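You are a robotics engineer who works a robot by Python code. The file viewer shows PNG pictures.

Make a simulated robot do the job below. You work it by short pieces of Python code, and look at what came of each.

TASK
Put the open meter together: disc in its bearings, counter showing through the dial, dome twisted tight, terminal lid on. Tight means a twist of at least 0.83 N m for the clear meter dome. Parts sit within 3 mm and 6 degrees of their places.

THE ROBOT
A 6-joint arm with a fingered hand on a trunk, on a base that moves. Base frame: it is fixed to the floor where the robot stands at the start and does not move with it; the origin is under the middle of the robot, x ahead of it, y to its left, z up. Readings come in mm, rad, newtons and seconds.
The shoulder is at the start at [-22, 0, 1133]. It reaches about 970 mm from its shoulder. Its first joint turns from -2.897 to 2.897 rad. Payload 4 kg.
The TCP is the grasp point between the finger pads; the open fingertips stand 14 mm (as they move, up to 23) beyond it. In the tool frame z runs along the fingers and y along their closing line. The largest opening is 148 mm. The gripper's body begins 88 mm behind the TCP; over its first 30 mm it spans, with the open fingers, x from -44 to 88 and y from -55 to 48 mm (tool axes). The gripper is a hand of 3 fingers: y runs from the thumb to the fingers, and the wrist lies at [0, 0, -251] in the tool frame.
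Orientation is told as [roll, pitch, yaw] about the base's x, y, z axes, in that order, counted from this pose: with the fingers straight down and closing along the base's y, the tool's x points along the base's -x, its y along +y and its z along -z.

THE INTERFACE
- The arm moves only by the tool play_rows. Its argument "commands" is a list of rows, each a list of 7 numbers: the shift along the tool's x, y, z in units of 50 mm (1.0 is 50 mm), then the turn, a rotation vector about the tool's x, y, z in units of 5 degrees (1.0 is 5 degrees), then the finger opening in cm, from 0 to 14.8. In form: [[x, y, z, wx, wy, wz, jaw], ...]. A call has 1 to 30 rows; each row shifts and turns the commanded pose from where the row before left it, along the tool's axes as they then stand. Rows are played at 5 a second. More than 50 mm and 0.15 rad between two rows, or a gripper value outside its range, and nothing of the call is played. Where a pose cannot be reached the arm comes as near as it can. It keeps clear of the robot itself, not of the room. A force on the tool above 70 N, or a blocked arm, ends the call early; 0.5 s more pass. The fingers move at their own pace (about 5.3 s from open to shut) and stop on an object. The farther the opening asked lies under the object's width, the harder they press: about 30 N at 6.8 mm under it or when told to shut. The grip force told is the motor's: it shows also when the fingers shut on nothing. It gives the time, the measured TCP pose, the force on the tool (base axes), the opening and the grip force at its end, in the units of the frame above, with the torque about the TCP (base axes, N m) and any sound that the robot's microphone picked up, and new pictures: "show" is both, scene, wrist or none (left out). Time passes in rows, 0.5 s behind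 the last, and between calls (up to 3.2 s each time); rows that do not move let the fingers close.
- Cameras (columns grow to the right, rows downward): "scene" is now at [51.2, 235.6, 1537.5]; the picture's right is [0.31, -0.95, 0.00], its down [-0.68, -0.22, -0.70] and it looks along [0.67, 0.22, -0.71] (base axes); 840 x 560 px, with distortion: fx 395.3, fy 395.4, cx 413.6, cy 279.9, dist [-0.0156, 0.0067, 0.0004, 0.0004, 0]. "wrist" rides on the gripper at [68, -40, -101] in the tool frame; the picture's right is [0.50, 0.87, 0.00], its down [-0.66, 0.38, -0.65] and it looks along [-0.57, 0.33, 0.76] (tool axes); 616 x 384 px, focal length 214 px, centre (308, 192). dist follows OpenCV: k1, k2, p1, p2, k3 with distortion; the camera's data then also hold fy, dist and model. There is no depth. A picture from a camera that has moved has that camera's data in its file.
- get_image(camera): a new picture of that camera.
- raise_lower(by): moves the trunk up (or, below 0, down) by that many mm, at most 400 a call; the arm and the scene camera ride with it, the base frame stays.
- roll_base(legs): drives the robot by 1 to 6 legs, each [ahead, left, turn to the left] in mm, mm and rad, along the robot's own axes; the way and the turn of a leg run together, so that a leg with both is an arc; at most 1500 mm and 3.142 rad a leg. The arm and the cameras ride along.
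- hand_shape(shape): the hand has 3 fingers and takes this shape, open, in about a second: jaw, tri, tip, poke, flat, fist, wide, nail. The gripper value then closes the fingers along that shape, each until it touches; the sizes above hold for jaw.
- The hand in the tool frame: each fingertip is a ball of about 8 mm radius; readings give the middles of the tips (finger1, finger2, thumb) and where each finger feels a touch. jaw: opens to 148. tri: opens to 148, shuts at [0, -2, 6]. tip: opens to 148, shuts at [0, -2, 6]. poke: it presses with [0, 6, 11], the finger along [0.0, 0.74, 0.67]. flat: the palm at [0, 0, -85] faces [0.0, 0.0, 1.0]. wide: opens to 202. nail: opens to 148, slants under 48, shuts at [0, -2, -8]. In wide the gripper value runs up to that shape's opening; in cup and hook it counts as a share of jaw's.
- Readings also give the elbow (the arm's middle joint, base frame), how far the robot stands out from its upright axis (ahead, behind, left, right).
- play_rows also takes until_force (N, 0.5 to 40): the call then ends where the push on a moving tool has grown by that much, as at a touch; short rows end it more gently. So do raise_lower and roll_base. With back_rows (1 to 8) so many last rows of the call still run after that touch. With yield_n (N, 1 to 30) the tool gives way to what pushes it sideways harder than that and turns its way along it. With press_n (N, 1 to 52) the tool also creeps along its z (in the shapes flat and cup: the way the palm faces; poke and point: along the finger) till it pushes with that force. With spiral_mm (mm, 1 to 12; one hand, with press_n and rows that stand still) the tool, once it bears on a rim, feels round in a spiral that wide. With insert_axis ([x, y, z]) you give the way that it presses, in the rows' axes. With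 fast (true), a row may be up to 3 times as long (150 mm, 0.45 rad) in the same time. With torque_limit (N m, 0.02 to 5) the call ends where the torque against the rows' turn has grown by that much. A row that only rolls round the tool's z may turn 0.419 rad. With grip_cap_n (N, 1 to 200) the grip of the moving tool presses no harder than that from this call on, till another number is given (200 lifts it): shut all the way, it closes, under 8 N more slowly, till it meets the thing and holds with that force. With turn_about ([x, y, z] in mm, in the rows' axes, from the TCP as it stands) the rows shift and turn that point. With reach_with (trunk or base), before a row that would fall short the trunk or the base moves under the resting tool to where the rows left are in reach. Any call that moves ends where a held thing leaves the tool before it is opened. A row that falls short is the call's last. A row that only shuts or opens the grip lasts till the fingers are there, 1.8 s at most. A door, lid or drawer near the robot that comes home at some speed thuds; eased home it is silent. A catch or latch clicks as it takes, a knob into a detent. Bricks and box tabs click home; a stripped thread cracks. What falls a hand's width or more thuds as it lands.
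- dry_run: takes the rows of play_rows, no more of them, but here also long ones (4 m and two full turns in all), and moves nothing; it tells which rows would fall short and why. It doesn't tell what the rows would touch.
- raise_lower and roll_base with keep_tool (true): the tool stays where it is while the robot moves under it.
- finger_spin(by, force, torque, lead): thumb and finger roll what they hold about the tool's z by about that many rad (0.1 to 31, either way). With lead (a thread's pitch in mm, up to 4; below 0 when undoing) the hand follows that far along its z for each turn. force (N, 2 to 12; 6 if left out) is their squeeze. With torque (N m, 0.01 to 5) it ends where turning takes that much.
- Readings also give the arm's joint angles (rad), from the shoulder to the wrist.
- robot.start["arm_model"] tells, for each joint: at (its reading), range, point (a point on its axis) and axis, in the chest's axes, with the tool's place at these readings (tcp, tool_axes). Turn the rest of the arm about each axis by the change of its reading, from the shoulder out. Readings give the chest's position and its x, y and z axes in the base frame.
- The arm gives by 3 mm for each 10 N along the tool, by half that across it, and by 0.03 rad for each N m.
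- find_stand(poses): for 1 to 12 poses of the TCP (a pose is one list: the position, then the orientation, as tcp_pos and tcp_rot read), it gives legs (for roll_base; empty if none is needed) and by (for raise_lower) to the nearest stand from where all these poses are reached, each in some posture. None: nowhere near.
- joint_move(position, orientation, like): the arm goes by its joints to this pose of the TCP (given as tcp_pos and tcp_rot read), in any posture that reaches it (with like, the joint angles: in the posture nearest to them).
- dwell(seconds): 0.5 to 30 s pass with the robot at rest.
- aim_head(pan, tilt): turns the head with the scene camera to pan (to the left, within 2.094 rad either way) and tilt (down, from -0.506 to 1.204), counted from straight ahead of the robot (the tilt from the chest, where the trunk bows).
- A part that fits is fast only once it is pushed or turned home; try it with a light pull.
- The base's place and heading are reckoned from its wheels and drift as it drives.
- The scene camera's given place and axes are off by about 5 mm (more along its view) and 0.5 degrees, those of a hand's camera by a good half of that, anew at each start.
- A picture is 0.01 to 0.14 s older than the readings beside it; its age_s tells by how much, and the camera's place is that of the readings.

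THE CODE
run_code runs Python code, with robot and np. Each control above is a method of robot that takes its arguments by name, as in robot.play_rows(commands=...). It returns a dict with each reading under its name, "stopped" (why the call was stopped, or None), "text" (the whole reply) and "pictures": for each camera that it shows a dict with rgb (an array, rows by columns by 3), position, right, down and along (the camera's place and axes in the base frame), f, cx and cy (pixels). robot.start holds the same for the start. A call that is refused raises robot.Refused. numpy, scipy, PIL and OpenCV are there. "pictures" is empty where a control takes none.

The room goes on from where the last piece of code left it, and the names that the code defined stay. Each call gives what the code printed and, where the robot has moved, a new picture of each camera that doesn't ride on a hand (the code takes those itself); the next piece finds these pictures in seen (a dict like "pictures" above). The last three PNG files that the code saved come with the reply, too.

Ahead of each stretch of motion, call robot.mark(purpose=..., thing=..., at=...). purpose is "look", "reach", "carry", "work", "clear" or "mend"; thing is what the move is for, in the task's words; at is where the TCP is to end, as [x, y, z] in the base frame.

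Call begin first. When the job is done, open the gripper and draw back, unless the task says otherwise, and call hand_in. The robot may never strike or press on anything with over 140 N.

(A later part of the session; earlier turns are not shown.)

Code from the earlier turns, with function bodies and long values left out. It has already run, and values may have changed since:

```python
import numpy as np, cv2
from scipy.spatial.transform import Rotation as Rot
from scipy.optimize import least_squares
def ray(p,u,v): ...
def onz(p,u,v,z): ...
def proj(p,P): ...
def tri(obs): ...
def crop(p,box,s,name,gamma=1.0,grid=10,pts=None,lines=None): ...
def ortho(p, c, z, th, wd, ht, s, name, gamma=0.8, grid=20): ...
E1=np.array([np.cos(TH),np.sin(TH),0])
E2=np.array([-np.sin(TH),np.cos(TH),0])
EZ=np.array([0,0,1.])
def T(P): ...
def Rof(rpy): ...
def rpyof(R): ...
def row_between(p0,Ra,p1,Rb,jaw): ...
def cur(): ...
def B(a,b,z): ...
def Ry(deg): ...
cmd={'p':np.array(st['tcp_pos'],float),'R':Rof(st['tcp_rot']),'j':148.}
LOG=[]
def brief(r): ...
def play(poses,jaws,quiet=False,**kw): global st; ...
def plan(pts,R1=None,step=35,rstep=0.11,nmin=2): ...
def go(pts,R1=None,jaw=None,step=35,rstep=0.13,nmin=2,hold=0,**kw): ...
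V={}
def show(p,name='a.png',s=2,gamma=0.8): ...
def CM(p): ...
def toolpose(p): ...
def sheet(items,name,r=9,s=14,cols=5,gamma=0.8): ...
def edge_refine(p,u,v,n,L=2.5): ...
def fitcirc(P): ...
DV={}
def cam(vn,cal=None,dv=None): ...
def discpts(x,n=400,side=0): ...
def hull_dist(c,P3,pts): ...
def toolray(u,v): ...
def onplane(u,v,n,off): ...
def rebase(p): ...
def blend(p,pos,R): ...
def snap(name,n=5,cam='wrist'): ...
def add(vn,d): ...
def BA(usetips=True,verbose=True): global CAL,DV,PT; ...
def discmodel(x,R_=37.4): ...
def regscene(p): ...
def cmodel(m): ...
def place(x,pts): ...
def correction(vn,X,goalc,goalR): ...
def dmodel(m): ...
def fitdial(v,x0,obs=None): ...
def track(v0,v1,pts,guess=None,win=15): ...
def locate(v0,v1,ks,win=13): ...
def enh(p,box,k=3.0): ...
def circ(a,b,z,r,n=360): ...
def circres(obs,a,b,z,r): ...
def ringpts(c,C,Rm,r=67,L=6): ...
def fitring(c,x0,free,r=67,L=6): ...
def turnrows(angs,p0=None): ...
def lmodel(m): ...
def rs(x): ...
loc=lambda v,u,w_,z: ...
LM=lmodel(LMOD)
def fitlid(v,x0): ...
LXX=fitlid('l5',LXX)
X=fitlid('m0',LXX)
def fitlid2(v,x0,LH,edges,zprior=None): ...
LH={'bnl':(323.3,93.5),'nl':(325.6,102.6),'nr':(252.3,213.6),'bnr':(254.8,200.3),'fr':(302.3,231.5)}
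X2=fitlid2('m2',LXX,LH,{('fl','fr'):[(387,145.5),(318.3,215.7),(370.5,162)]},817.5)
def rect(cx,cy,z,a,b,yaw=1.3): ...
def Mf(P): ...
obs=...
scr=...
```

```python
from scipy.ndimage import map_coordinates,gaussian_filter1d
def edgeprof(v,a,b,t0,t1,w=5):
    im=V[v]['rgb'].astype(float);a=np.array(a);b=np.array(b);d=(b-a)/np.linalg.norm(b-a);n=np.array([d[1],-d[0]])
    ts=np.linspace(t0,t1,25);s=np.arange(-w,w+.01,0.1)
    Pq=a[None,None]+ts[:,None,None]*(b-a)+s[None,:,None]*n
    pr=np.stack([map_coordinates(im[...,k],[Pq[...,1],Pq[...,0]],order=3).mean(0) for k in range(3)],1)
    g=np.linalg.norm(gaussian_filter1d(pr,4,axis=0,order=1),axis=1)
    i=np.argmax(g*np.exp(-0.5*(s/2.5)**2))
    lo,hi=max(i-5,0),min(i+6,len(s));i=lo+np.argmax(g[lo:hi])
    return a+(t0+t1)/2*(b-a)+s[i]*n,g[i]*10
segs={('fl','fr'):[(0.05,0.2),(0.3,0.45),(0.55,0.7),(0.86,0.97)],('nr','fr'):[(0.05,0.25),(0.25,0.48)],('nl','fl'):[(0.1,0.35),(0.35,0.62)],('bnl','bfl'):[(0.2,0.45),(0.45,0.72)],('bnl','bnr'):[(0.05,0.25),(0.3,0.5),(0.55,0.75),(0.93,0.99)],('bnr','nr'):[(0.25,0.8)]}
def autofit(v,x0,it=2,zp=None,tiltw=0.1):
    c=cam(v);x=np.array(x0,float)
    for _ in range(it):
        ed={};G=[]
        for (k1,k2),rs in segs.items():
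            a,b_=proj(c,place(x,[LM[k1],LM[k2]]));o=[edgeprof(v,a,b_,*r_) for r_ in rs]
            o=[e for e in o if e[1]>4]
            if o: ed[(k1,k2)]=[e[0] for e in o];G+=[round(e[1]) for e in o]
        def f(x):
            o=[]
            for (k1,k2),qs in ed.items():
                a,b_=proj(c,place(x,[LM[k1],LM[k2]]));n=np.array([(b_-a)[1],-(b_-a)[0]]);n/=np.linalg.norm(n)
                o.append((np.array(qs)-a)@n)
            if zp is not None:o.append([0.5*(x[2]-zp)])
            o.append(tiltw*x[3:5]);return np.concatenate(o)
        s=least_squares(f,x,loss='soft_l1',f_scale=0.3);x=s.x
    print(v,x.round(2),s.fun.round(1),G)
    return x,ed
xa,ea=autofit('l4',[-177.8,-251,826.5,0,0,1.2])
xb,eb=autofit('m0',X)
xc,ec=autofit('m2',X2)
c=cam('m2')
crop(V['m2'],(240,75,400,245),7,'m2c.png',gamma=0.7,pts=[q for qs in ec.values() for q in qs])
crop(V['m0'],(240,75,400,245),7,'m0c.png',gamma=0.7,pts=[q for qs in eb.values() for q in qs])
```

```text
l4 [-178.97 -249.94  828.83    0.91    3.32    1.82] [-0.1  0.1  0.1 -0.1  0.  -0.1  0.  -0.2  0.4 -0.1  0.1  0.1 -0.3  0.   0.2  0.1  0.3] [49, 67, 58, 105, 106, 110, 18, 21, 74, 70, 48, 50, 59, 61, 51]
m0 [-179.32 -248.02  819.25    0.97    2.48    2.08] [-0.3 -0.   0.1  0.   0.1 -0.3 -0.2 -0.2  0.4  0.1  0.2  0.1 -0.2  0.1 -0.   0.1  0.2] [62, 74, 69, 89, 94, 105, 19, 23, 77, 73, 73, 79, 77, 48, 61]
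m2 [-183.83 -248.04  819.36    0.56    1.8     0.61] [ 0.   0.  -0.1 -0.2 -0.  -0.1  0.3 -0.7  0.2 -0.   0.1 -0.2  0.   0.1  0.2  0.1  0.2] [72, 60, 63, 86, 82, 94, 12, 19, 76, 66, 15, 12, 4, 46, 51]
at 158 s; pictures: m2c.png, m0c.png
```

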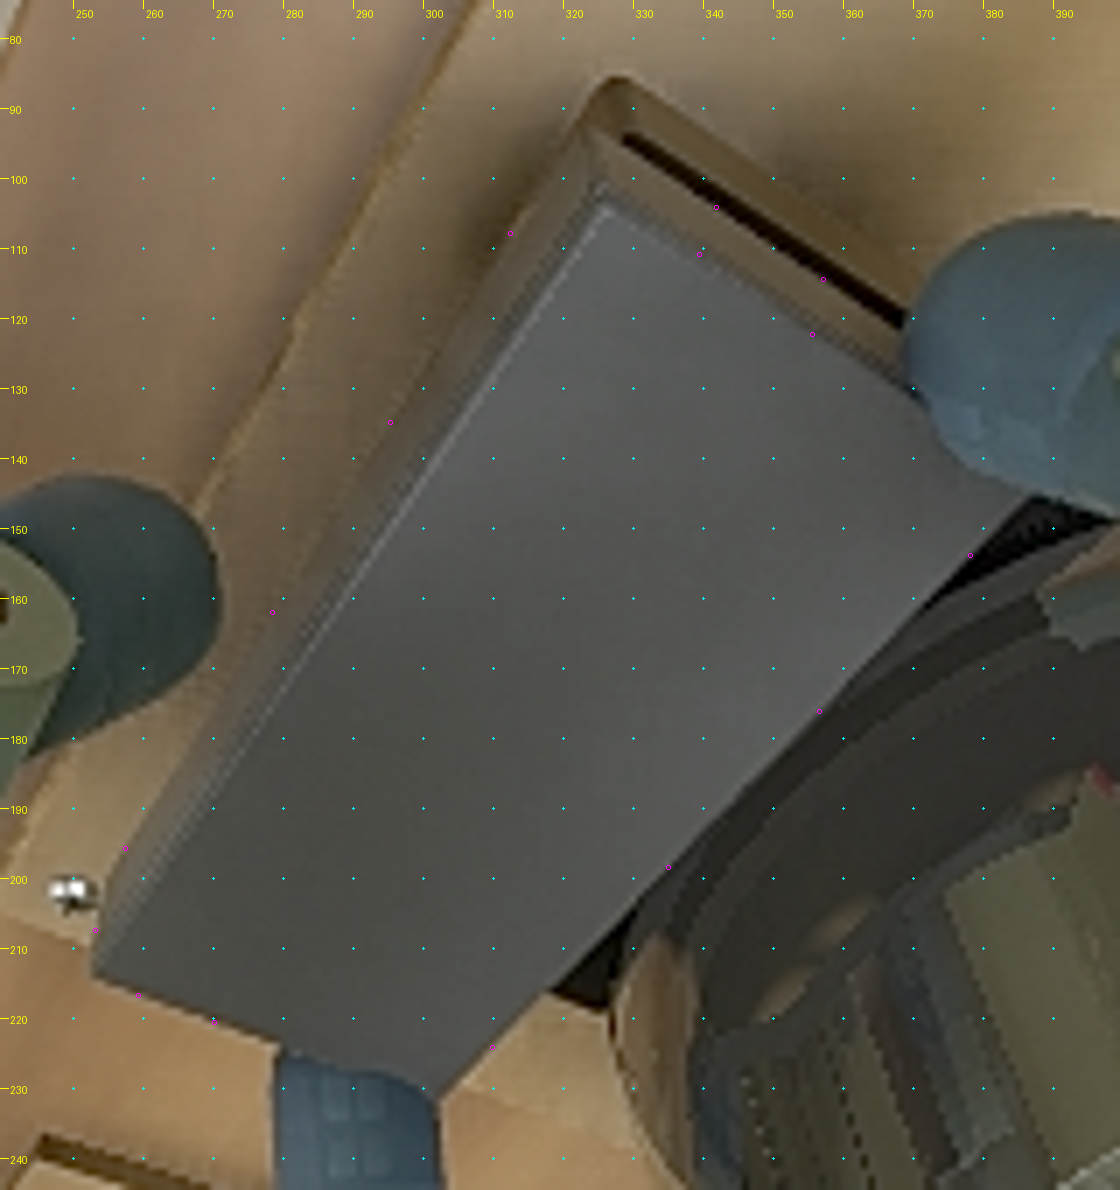

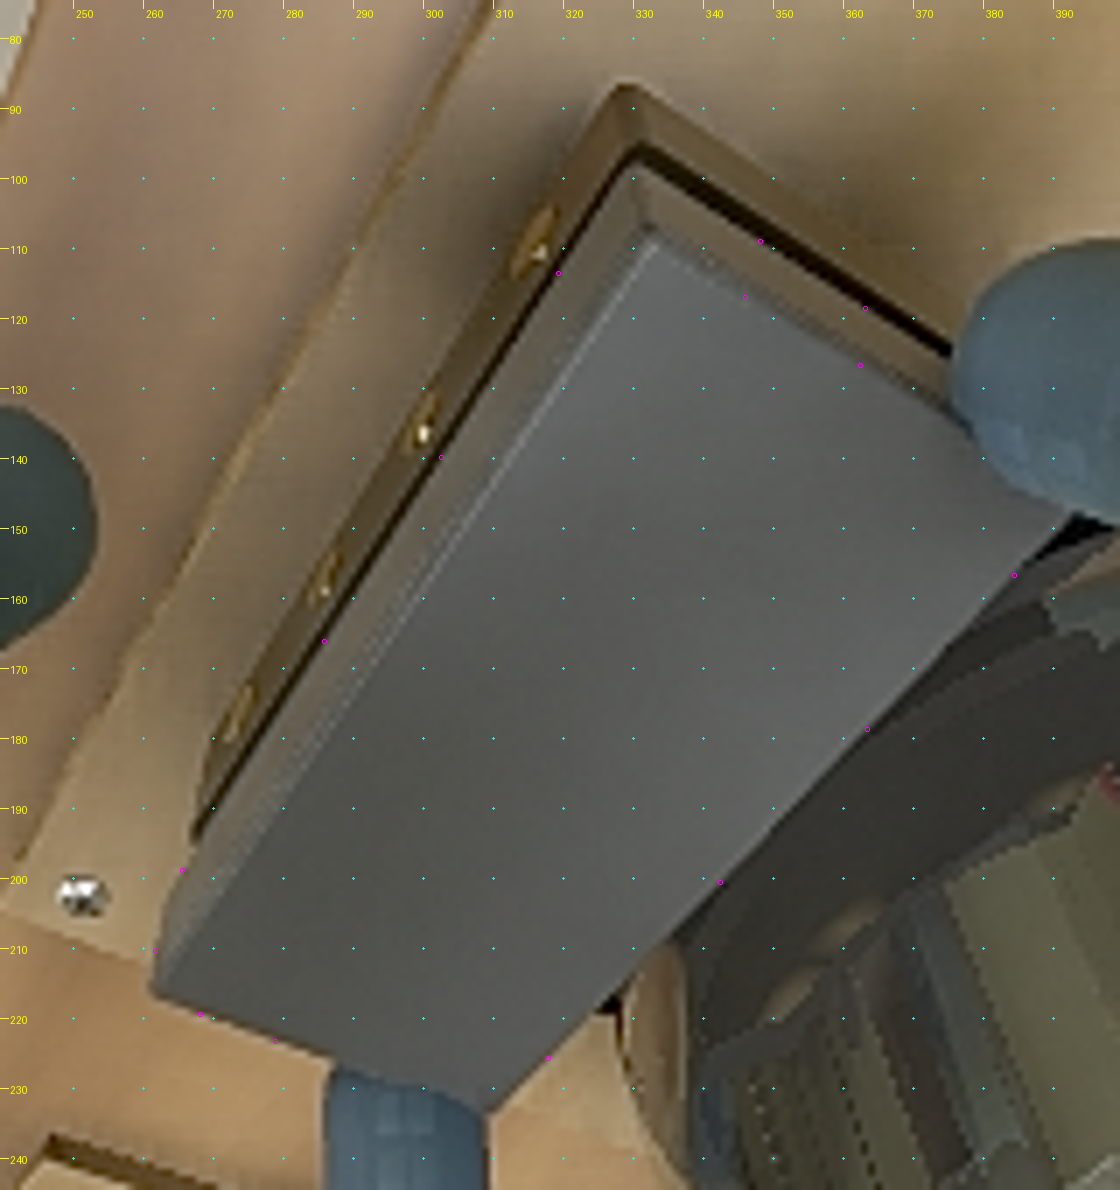

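```python
cmd['p']=V['m2']['tcp'].copy(); cmd['R']=V['m2']['R'].copy()
p0,R0=cmd['p'].copy(),cmd['R'].copy()
piv=B(-164,-248.8,818);ctr=B(-183.3,-248.8,818)
def lidpose(s,dz=0,tilt=-1.5):
    Rp=Rot.from_rotvec(np.radians(tilt*s)*E2).as_matrix();Rz_=Rot.from_rotvec(np.radians(0.95*s)*EZ).as_matrix()
    p=piv+Rp@(p0-piv);p=ctr+Rz_@(p-ctr)+s*5.9*E1+dz*EZ
    return p,Rz_@Rp@R0
ps=[lidpose(0.3,0.8),lidpose(0.65,1.0),lidpose(0.9,0.8),lidpose(1,0.4)]+[lidpose(1,-d) for d in np.arange(0.4,9.5,1.0)]
robot.mark(purpose='mend',thing='terminal lid',at=[float(x) for x in ps[-1][0]])
r=play(ps,[0]*len(ps),until_force=6)
snap('m3',3)
locate('l4','m3',['b_nr','b_fl','b_nl','bc_fl','s_nl','ghole'])
xd,ed=autofit('m3',xc+np.r_[5.9,0,T(cam('m3')['tcp'])[2]-833.5,0,-1.5,0.95])
crop(V['m3'],(250,75,410,245),7,'m3c.png',gamma=0.7,pts=[q for qs in ed.values() for q in qs])
```

```text
stop stopped in row 9: the force on the tool changed by as much as was asked; the commanded pose now lies on the row's line, as far along as the tool got | T [-180.7 -249.3  833.1] rot [  1.78   0.   -87.26] F [-0.1, 0.1, 2.8] M [0.06, -0.02, 0.0] gap 70.3 ff 21.2 tips [[50.0, 16.2, 4.8], [-47.4, 11.9, 5.0], [-0.8, -30.6, 2.7]]
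    touch: [[46.3, 16.3, 5.2], [-42.6, 12.1, 4.9], -]
    joint angles: [0.986, 0.63, 0.0, 2.093, 0.377, 0.358, -1.382]
    joints allow a turn about the tool's z of: [4.363, -1.571]
    stopped in row 9: the force on the tool changed by as much as was asked; the commanded pose now lies on the row's line, as far along as the tool got
m3 tcp [-180.7 -249.   832.7] [  1.5   -0.53 -62.75] cmd [-180.7 -249.3  833.1]
m3 dv [ 0.81 -0.17 -2.29 11.68  1.33  0.43] res [ 6.4  0.2  0.2  0.1 17.7 11.6] tcp [-180.  -249.6  830.4]
m3 [-178.44 -244.98  820.81    4.36   -8.4     3.33] [ 0.2 -0.2  0.3 -0.3  0.1 -0.1 -0.9  2.2  0.4 -0.8] [4, 5, 9, 11, 5, 5, 15, 4]
at 160 s; pictures: scene, m3c.png
```

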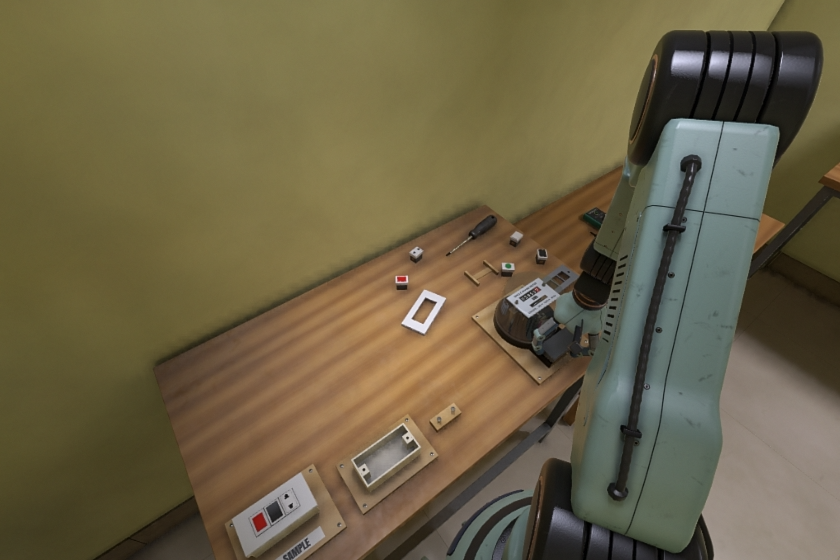

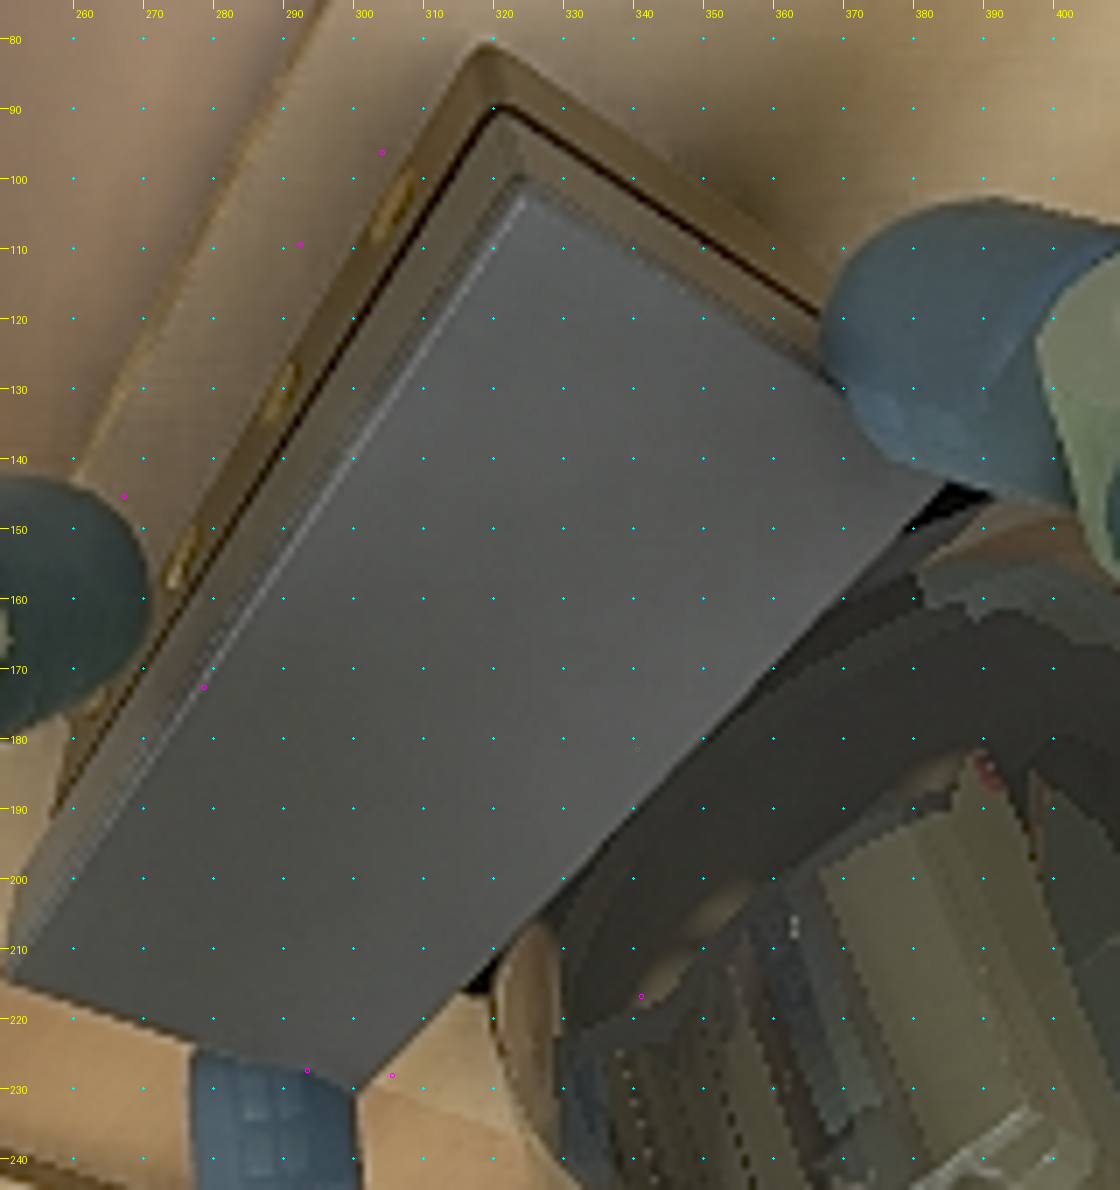

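```python
print({k:V['m3'][k] for k in V['m3'] if k!='rgb'})
snap('m3',3)
locate('l4','m3',['b_nr','b_fl','b_nl','bc_fl','s_nl','ghole'])
xd,ed=autofit('m3',xc+np.r_[4.7,0,-0.5,0,-1.5,0.95])
crop(V['m3'],(240,75,400,245),7,'m3c.png',gamma=0.7,pts=[q for qs in ed.values() for q in qs])
show(V['m3'],'m3.png')
```

```text
{'position': array([529.8, 184.9, 931.9]), 'right': array([0.5084, 0.8607, 0.0262]), 'down': array([ 0.6344, -0.395 ,  0.6645]), 'along': array([ 0.5823, -0.3212, -0.7468]), 'f': 214.1, 'cx': 308.0, 'cy': 192.0, 'age_s': 0.048, 'tcp': array([600.48992969, 146.3372064 , 832.73936702]), 'R': array([[ 0.12834018,  0.99125952,  0.0305509 ],
       [ 0.99162398, -0.12871641,  0.01067605],
       [ 0.01451514,  0.02892484, -0.9994762 ]]), 'tips': array([[ 50. ,  16.2,   4.8],
       [-47.4,  11.9,   5. ],
       [ -0.8, -30.6,   2.7]]), 'cmd': (array([600.6, 146.1, 833.1]), array([[ 0.52816918,  0.8485418 ,  0.03184537],
       [ 0.8488222 , -0.52862521,  0.00750065],
       [ 0.02319888,  0.02306944, -0.99946466]]))}
m3 tcp [-180.7 -249.1  832.7] [  1.5   -0.53 -62.75] cmd [-180.7 -249.3  833.1]
m3 dv [ 0.76 -0.47 -2.55 14.57  1.56  1.12] res [ 6.9  0.3  0.3  0.1 17.6 12.1] tcp [-180.2 -249.8  830.2]
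m3 [-178.88 -245.14  820.39    4.41   -7.1     3.1 ] [ 0.1  0.4 -0.2  0.1  0.3 -1.7 -0.1  0.4 -0.7] [5, 7, 11, 4, 4, 5, 16]
at 162 s; pictures: m3c.png, m3.png
```

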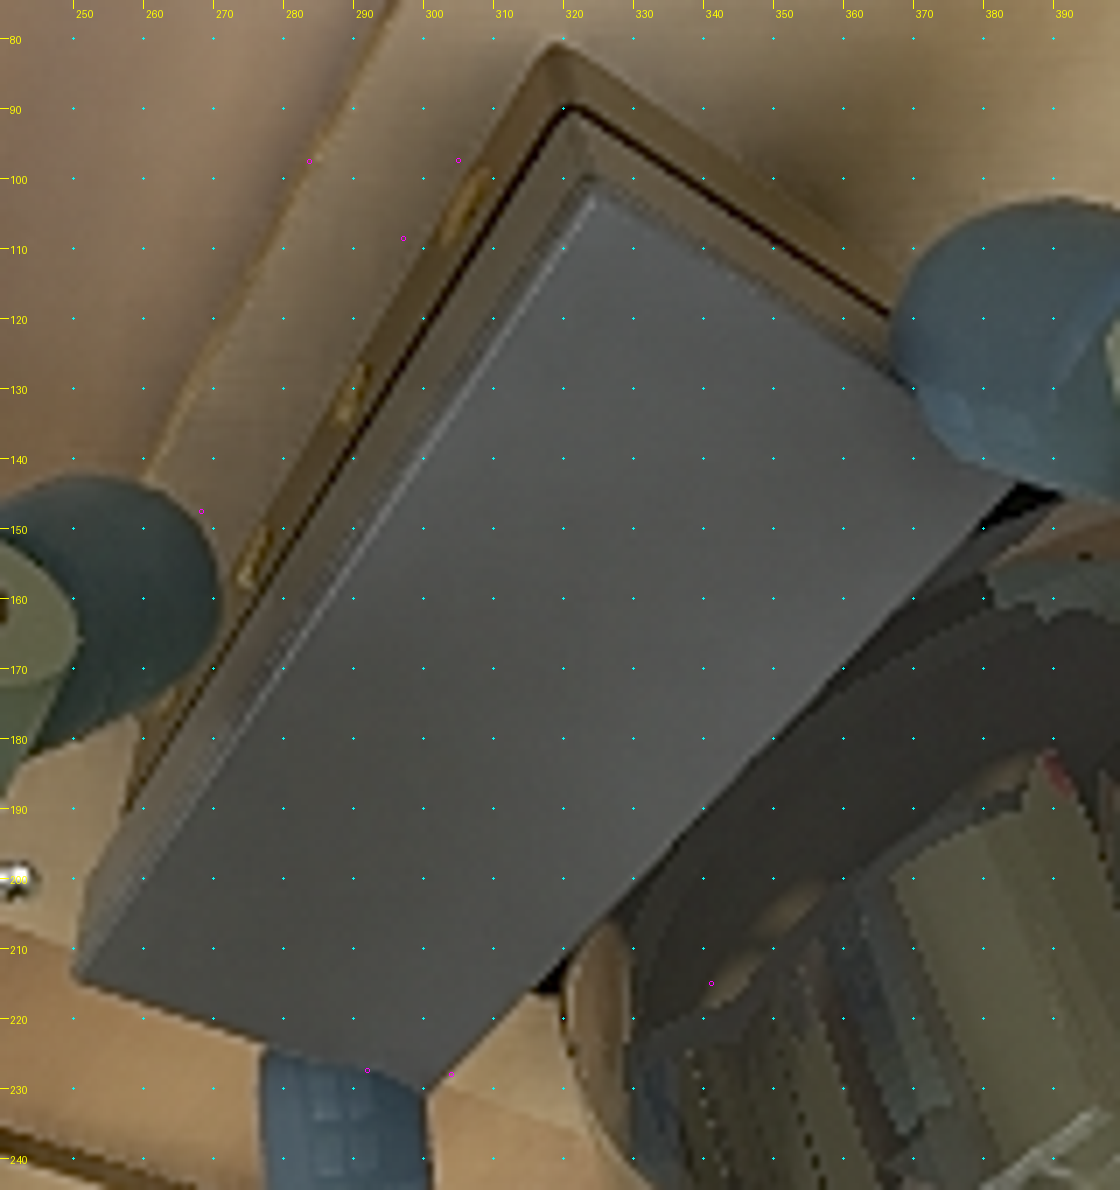

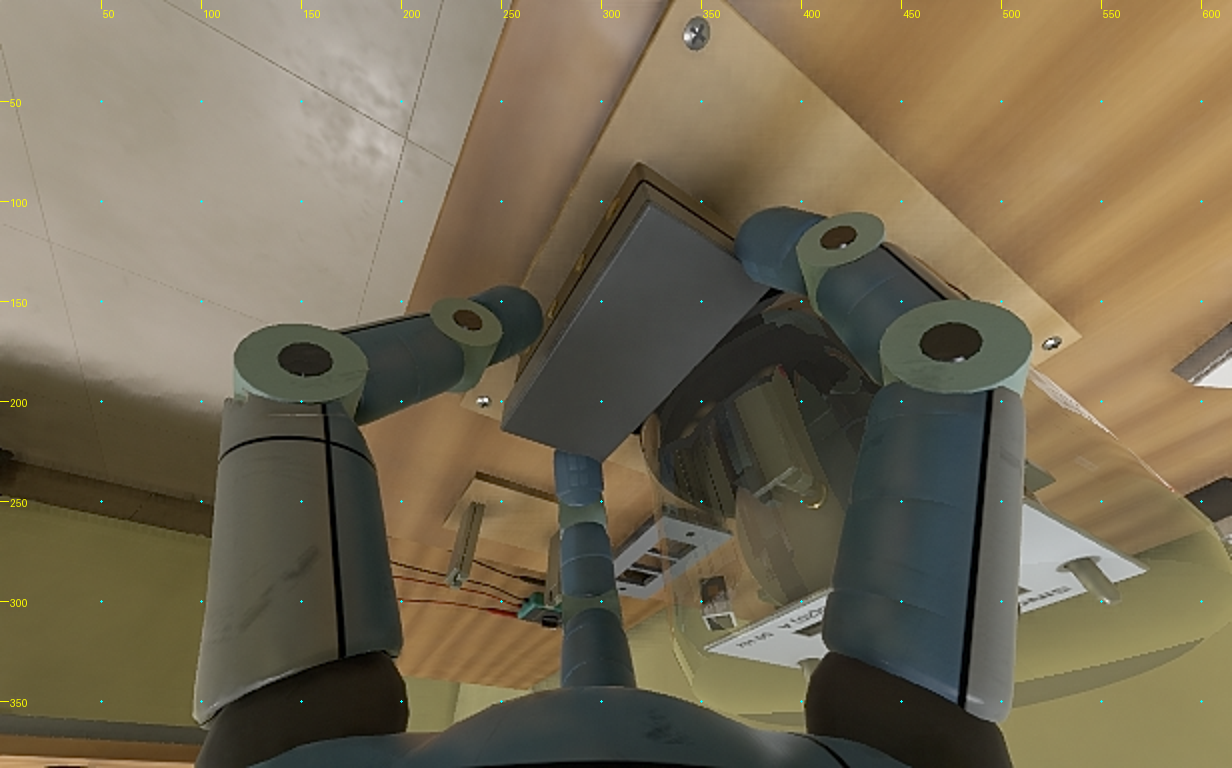

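```python
R0=np.diag([-1.,1,-1])
cmd['p'],cmd['R']=cur()
snap('m3',3)
locate('l4','m3',['b_nr','b_fl','b_nl','bc_fl','s_nl','ghole'])
xd,ed=autofit('m3',xc+np.r_[4.7,0,-0.5,0,-1.5,0.95])
crop(V['m3'],(240,75,400,245),7,'m3c.png',gamma=0.7,pts=[q for qs in ed.values() for q in qs])
for L in LOG[-3:]: print(L['text'].split('\n')[:5])
```

```text
m3 tcp [-180.7 -249.1  832.7] [  1.75  -0.02 -87.28] cmd [-180.7 -249.3  833.1]
m3 dv [ 0.43 -0.36  0.19 -0.27  0.15  0.27] res [0.  0.1 0.  0.1 0.1 0.1] tcp [-180.5 -249.6  832.9]
m3 [-179.73 -247.27  819.32    0.38    3.22    1.05] [-0.1 -0.1  0.  -0.   0.  -0.2  0.1 -0.6  0.3  0.1  0.   0.   0.1 -0.   0.   0.   0.3] [63, 74, 68, 96, 95, 107, 13, 14, 78, 70, 68, 61, 49, 51, 54]
['time_s: 149.5', 'tcp_pos: [595.3, 142.8, 834.8]', 'tcp_rot: [0.003, -0.002, -1.07]', 'ft_force: [-0.1, 0.2, 1.6]', 'torque: [0.03, -0.01, 0.01]']
['time_s: 154.3', 'tcp_pos: [595.3, 142.1, 833.5]', 'tcp_rot: [0.008, -0.003, -1.07]', 'ft_force: [-0.5, 1.1, 2.4]', 'torque: [0.09, -0.04, -0.02]']
['time_s: 159.8', 'tcp_pos: [600.6, 146.1, 833.1]', 'tcp_rot: [0.031, 0.0, -1.057]', 'ft_force: [-0.1, 0.1, 2.8]', 'torque: [0.06, -0.02, 0.0]']
at 164 s; pictures: m3c.png
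```

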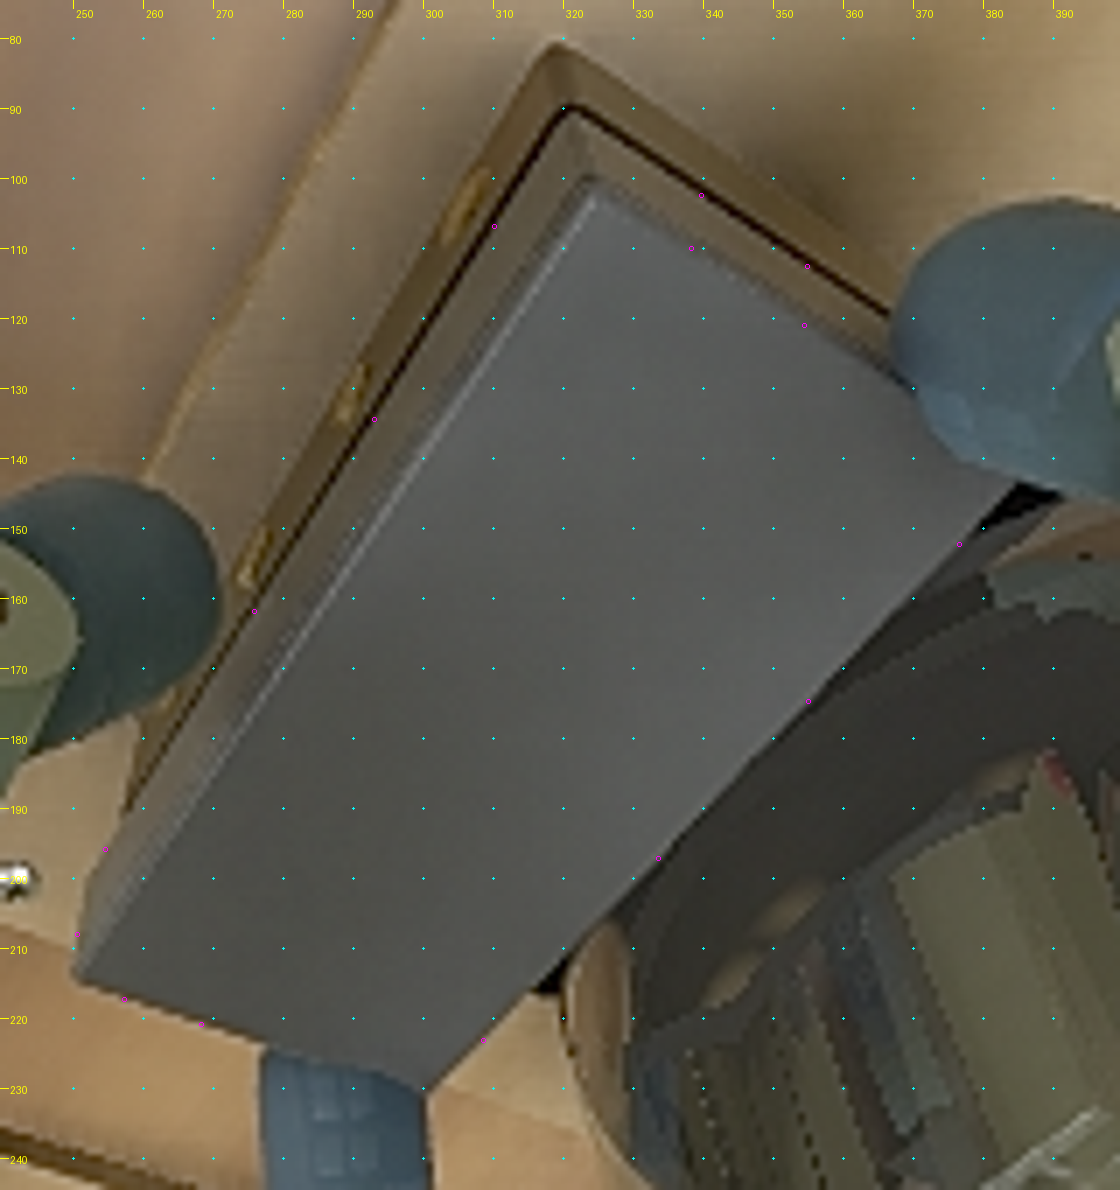

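```python
for v,e in (('m0',eb),('m2',ec),('m3',ed)):
    c=cam(v)
    for z0 in (817.5,818.5):
        print(v,z0,'near',[float(Mf(onz(c,*q,z0))[0]) for q in e[('bnl','bnr')]],'far',[float(Mf(onz(c,*q,z0+13.5))[0]) for q in e[('fl','fr')]],'left',[float(Mf(onz(c,*q,z0))[1]) for q in e[('bnl','bfl')]],'right',[float(Mf(onz(c,*q,z0+13.5))[1]) for q in e[('nr','fr')]])
c=cam('l4')
print('block bottom corner',Mf(onz(c,328,78.3,790)),'ledge corner',[Mf(onz(c,330.2,88,z)) for z in (808,810,812)],'ledge right corner',[Mf(onz(c,269,185.5,z)) for z in (808,810,812)],'boss foot',[Mf(onz(c,330.8,94,z)) for z in (808,810,812)])
for v,q in (('m0',(329,85.8)),('m3',(319,80.3)),('m2',(327.8,84.8))): print(v,Mf(onz(cam(v),*q,790)))
crop(V['l4'],(305,70,365,125),18,'l4z.png',gamma=0.5)
crop(V['l4'],(250,160,300,225),16,'l4y.png',gamma=0.5)
# lid on the table
for v in ('l1','l2','l3'):
    print(v,T(cam(v)['position']),v in DV)
show(V['l2'],'l2.png')
```

```text
m0 817.5 near [-21.4, -21.3, -21.3, -20.9] far [19.4, 19.6, 19.7, 19.8] left [44.1, 44.3] right [-44.7, -44.6]
m0 818.5 near [-21.7, -21.6, -21.6, -21.2] far [18.8, 18.9, 19.1, 19.1] left [44.4, 44.5] right [-43.6, -43.5]
m2 817.5 near [-25.4, -25.7, -26.0, -26.4] far [15.9, 15.6, 15.1, 14.4] left [44.4, 44.3] right [-44.6, -44.6]
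m2 818.5 near [-25.6, -26.0, -26.2, -26.6] far [15.2, 14.9, 14.4, 13.9] left [44.6, 44.5] right [-43.5, -43.5]
m3 817.5 near [-21.4, -21.5, -21.6, -21.9] far [19.6, 19.4, 19.3, 19.0] left [45.1, 45.1] right [-44.6, -44.2]
m3 818.5 near [-21.6, -21.7, -21.8, -22.1] far [19.0, 18.8, 18.6, 18.3] left [45.3, 45.3] right [-43.4, -43.1]
block bottom corner [-18.9  43.3 790. ] ledge corner [array([-18.5,  42.5, 808. ]), array([-18.9,  42.9, 810. ]), array([-19.4,  43.4, 812. ])] ledge right corner [array([-19.4, -43.8, 808. ]), array([-19.9, -42.2, 810. ]), array([-20.3, -40.4, 812. ])] boss foot [array([-16.3,  40. , 808. ]), array([-16.8,  40.4, 810. ]), array([-17.3,  40.8, 812. ])]
m0 [-18.9  43.4 790. ]
m3 [-19.   43.4 790. ]
m2 [-18.8  43.5 790. ]
l1 [-49.  268.4 920.1] False
l2 [-58.6 269.6 895.9] False
l3 [-58.7 270.8 896.6] False
at 164 s; pictures: l4z.png, l4y.png, l2.png
```

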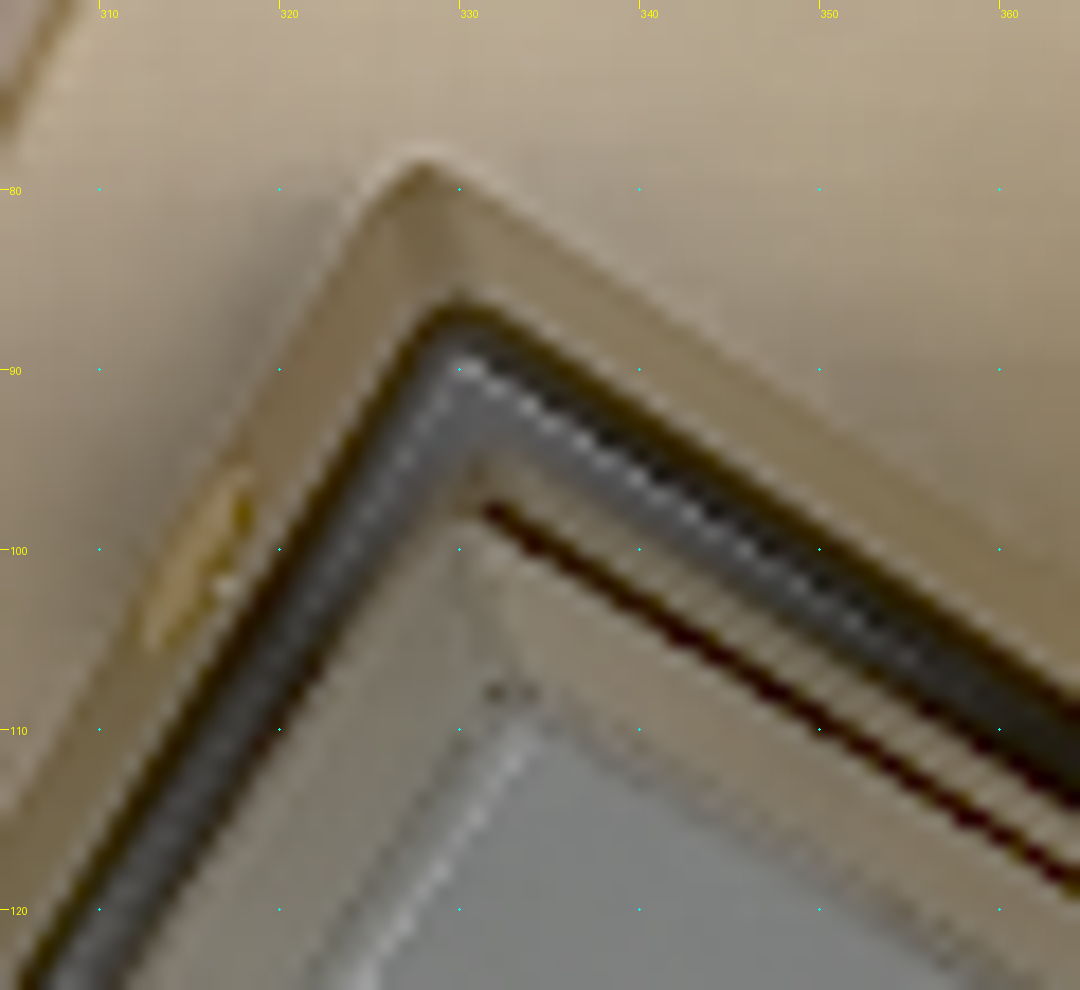

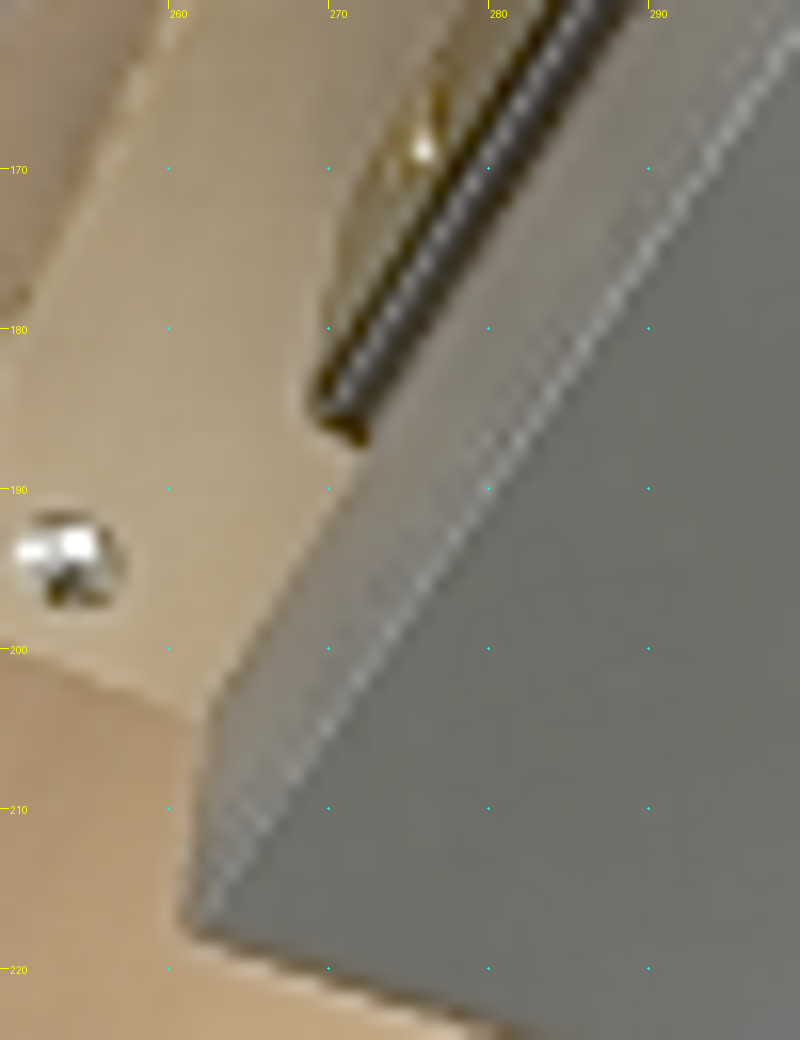

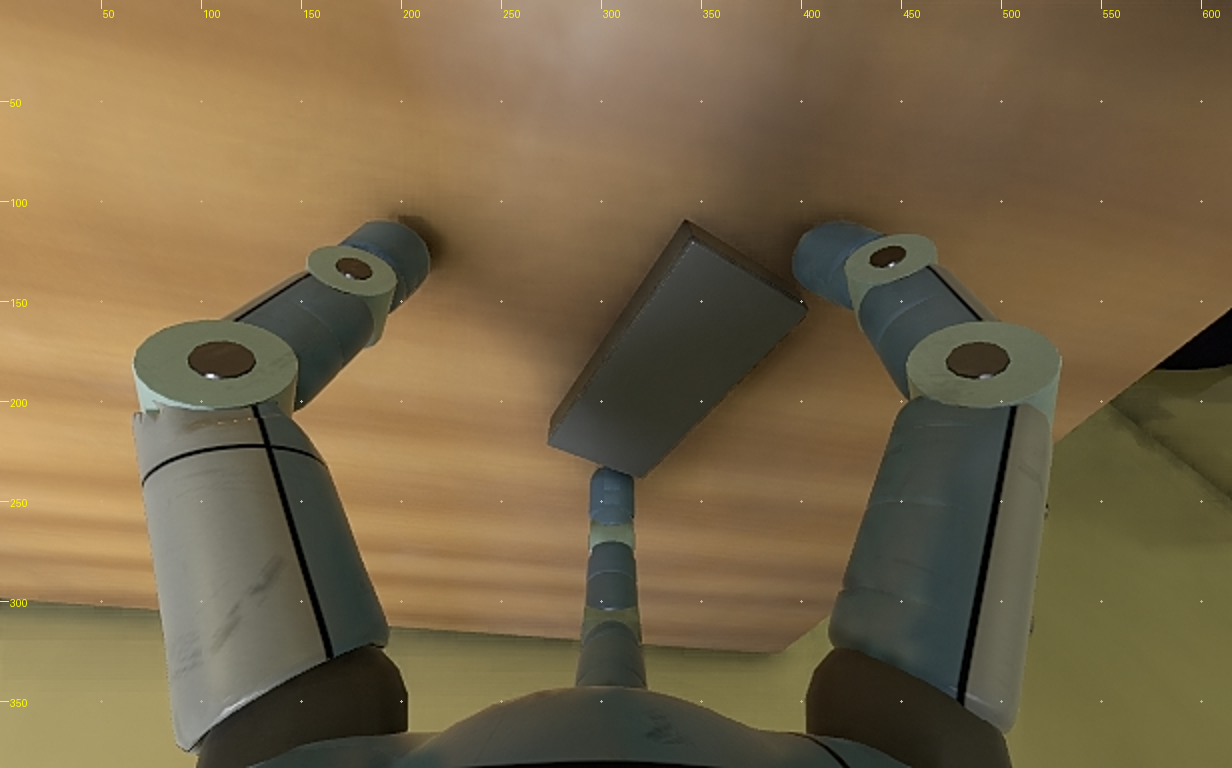

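```python
pA,RA=cmd['p'].copy(),cmd['R'].copy()
def lp(s,dz): return pA+s*(1.5*E1-0.65*E2)+dz*EZ,Rot.from_rotvec(np.radians(0.35*s)*EZ).as_matrix()@RA
ps=[lp(0.2,1.4),lp(0.7,1.7),lp(1,1.2)]+[lp(1,-d) for d in np.arange(-0.4,10,1.0)]
robot.mark(purpose='carry',thing='terminal lid',at=[float(x) for x in ps[-1][0]])
r=play(ps,[0]*len(ps),until_force=6)
snap('m4',3)
locate('l4','m4',['b_nr','b_fl','b_nl','bc_fl','s_nl','ghole'])
xe,ee=autofit('m4',xd+np.r_[T(cam('m4')['tcp'])-T(cam('m3')['tcp']),0,0,0.35])
crop(V['m4'],(240,75,400,245),7,'m4c.png',gamma=0.7,pts=[q for qs in ee.values() for q in qs])
```

```text
stop stopped in row 8: the force on the tool changed by as much as was asked; the commanded pose now lies on the row's line, as far along as the tool got | T [-179.7 -250.6  833. ] rot [  1.78   0.   -86.57] F [0.4, 0.1, 2.3] M [0.02, -0.01, 0.02] gap 70.1 ff 21.8 tips [[50.0, 16.2, 4.8], [-47.4, 11.9, 5.0], [-0.8, -30.6, 2.7]]
    touch: [[45.4, 16.0, 4.9], [-42.8, 12.0, 6.1], -]
    joint angles: [0.984, 0.632, 0.0, 2.087, 0.375, 0.361, -1.386]
    joints allow a turn about the tool's z of: [4.363, -1.571]
    stopped in row 8: the force on the tool changed by as much as was asked; the commanded pose now lies on the row's line, as far along as the tool got
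m4 tcp [-179.  -250.6  833.1] [  1.78  -0.05 -86.67] cmd [-179.7 -250.6  833. ]
m4 dv [ 0.28  0.4  -0.06  0.37  0.46 -0.79] res [0.1 0.1 0.1 0.1 0.2 0.3] tcp [-178.6 -250.4  833. ]
m4 [-178.11 -248.17  819.62    0.35    3.48    1.57] [-0.1  0.   0.  -0.1  0.  -0.1  0.1 -0.7  0.2  0.1  0.1 -0.1  0.1  0.  -0.   0.   0.3] [57, 68, 63, 102, 92, 108, 11, 17, 76, 77, 75, 73, 45, 50, 52]
at 167 s; pictures: scene, m4c.png
```

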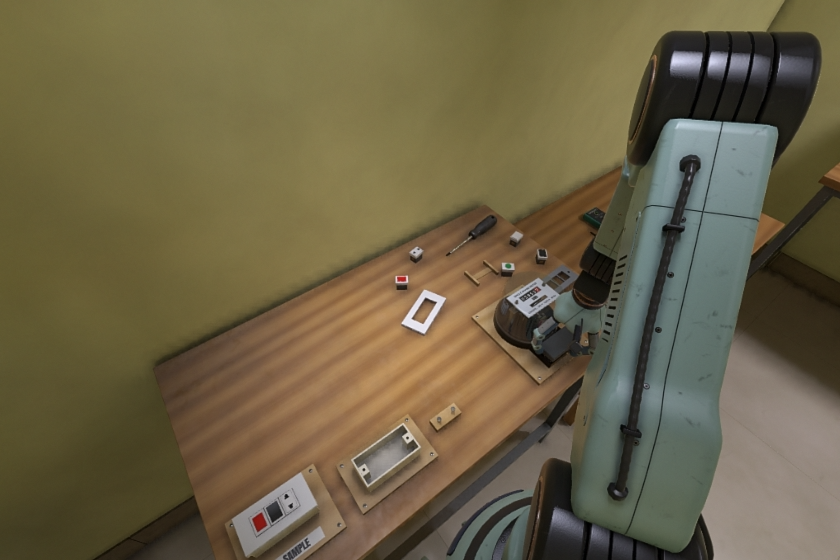

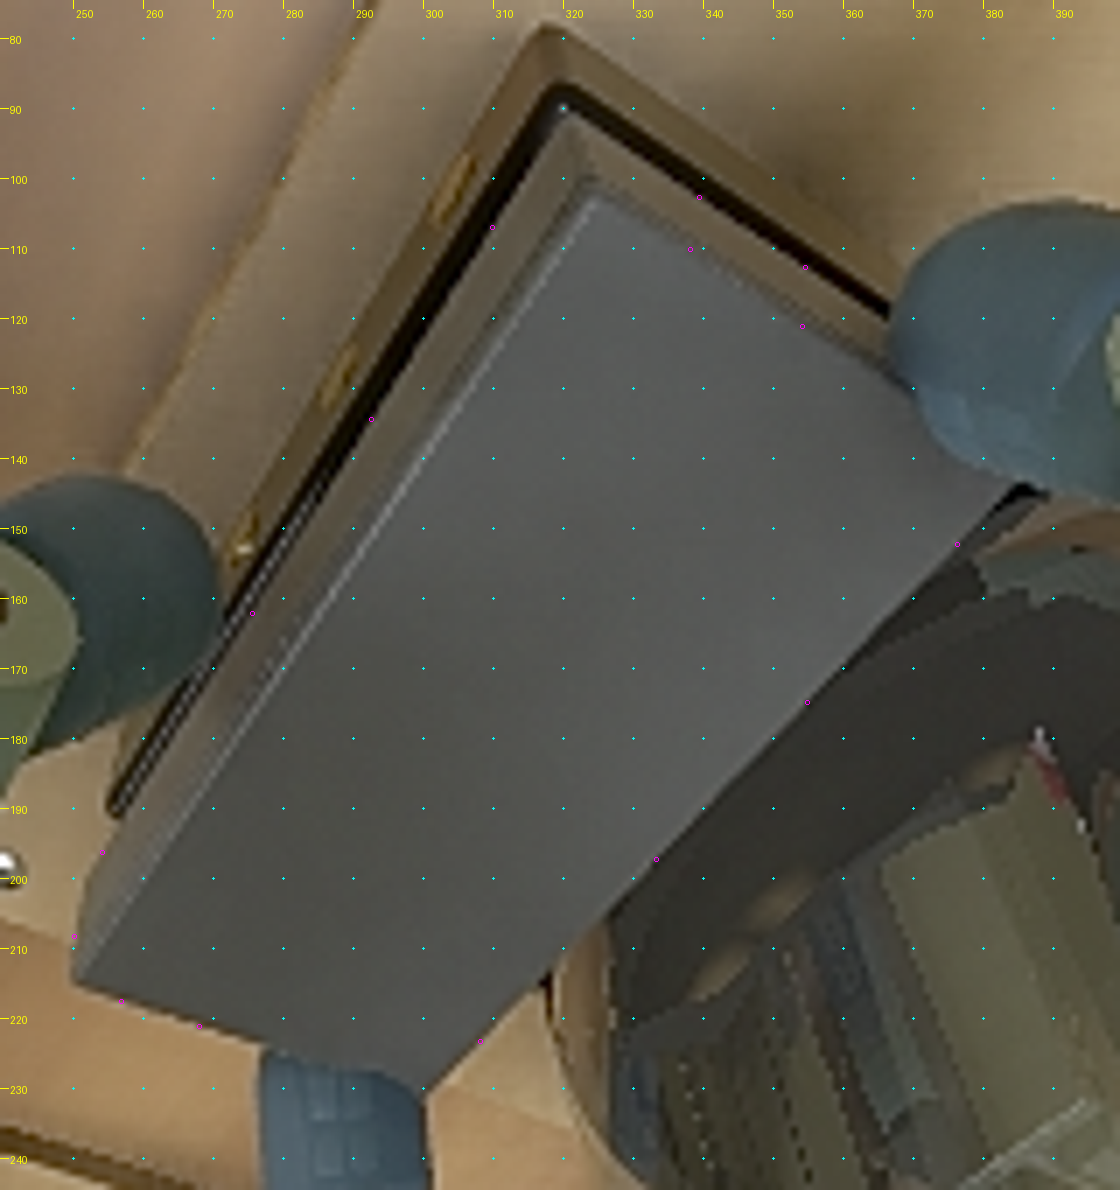

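```python
print([(L['ft_force'],L['torque']) for L in LOG[-7:]])
pA,RA=cmd['p'].copy(),cmd['R'].copy()
ps=[(pA-d*EZ,RA) for d in (1,2,3,4,4.5,4.5,4.5)]
robot.mark(purpose='work',thing='terminal lid',at=[float(x) for x in pA-8*EZ])
r=play(ps,[0]*len(ps))
snap('m5',3)
locate('l4','m5',['b_nr','b_fl','b_nl','bc_fl','s_nl','ghole'])
xf,ef=autofit('m5',xe+np.r_[T(cam('m5')['tcp'])-T(cam('m4')['tcp']),0,0,0])
crop(V['m5'],(240,75,400,245),7,'m5c.png',gamma=0.7,pts=[q for qs in ee.values() for q in qs])
def cop(r):
    F=np.array(r['ft_force']);M=np.array(r['torque'])*1000;h=-16
    f=np.array([F@E1,F@E2,F[2]]);m=np.array([M@E1,M@E2,M[2]])
    print('F',f.round(1),'cop',round((h*f[0]-m[1])/f[2],1),round((m[0]+h*f[1])/f[2],1))
cop(r)
```

```text
[([0.7, -0.6, 0.1], [-0.04, 0.03, 0.0]), ([0.2, -0.1, -0.2], [0.02, -0.02, -0.01]), ([0.0, 0.0, -0.7], [0.01, 0.01, -0.03]), ([-0.1, 0.2, 1.6], [0.03, -0.01, 0.01]), ([-0.5, 1.1, 2.4], [0.09, -0.04, -0.02]), ([-0.1, 0.1, 2.8], [0.06, -0.02, 0.0]), ([0.4, 0.1, 2.3], [0.02, -0.01, 0.02])]
stop None | T [-179.5 -250.   832.2] rot [  2.01   0.06 -86.69] F [-0.5, 0.0, 11.2] M [0.14, -0.13, -0.01] gap 70.0 ff 22.0 tips [[50.0, 16.2, 4.8], [-47.4, 11.9, 5.0], [-0.8, -30.6, 2.7]]
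    mean force: [-0.63, -0.39, 10.95]
    touch: [[44.6, 15.7, 4.6], [-41.4, 12.1, 5.2], -]
    joint angles: [0.986, 0.635, 0.0, 2.089, 0.393, 0.356, -1.405]
    joints allow a turn about the tool's z of: [4.363, -1.571]
m5 tcp [-179.1 -250.3  831.5] [  2.     0.03 -86.76] cmd [-179.7 -250.6  828.5]
m5 dv [ 0.1   0.2   0.29 -0.19 -0.12 -0.49] res [0.1 0.  0.1 0.1 0.1 0.1] tcp [-178.9 -250.2  831.8]
m5 [-178.41 -247.74  819.08    1.22    2.04    1.77] [-0.3 -0.1  0.1  0.2  0.2 -0.2 -0.3 -0.2  0.5  0.2  0.3  0.2 -1.1 -0.  -0.   0.1  0.2] [58, 70, 63, 93, 90, 103, 16, 17, 77, 72, 78, 72, 61, 32, 53]
F [-0.4  0.2 11.2] cop 16.6 5.6
at 168 s; pictures: scene, m5c.png
```

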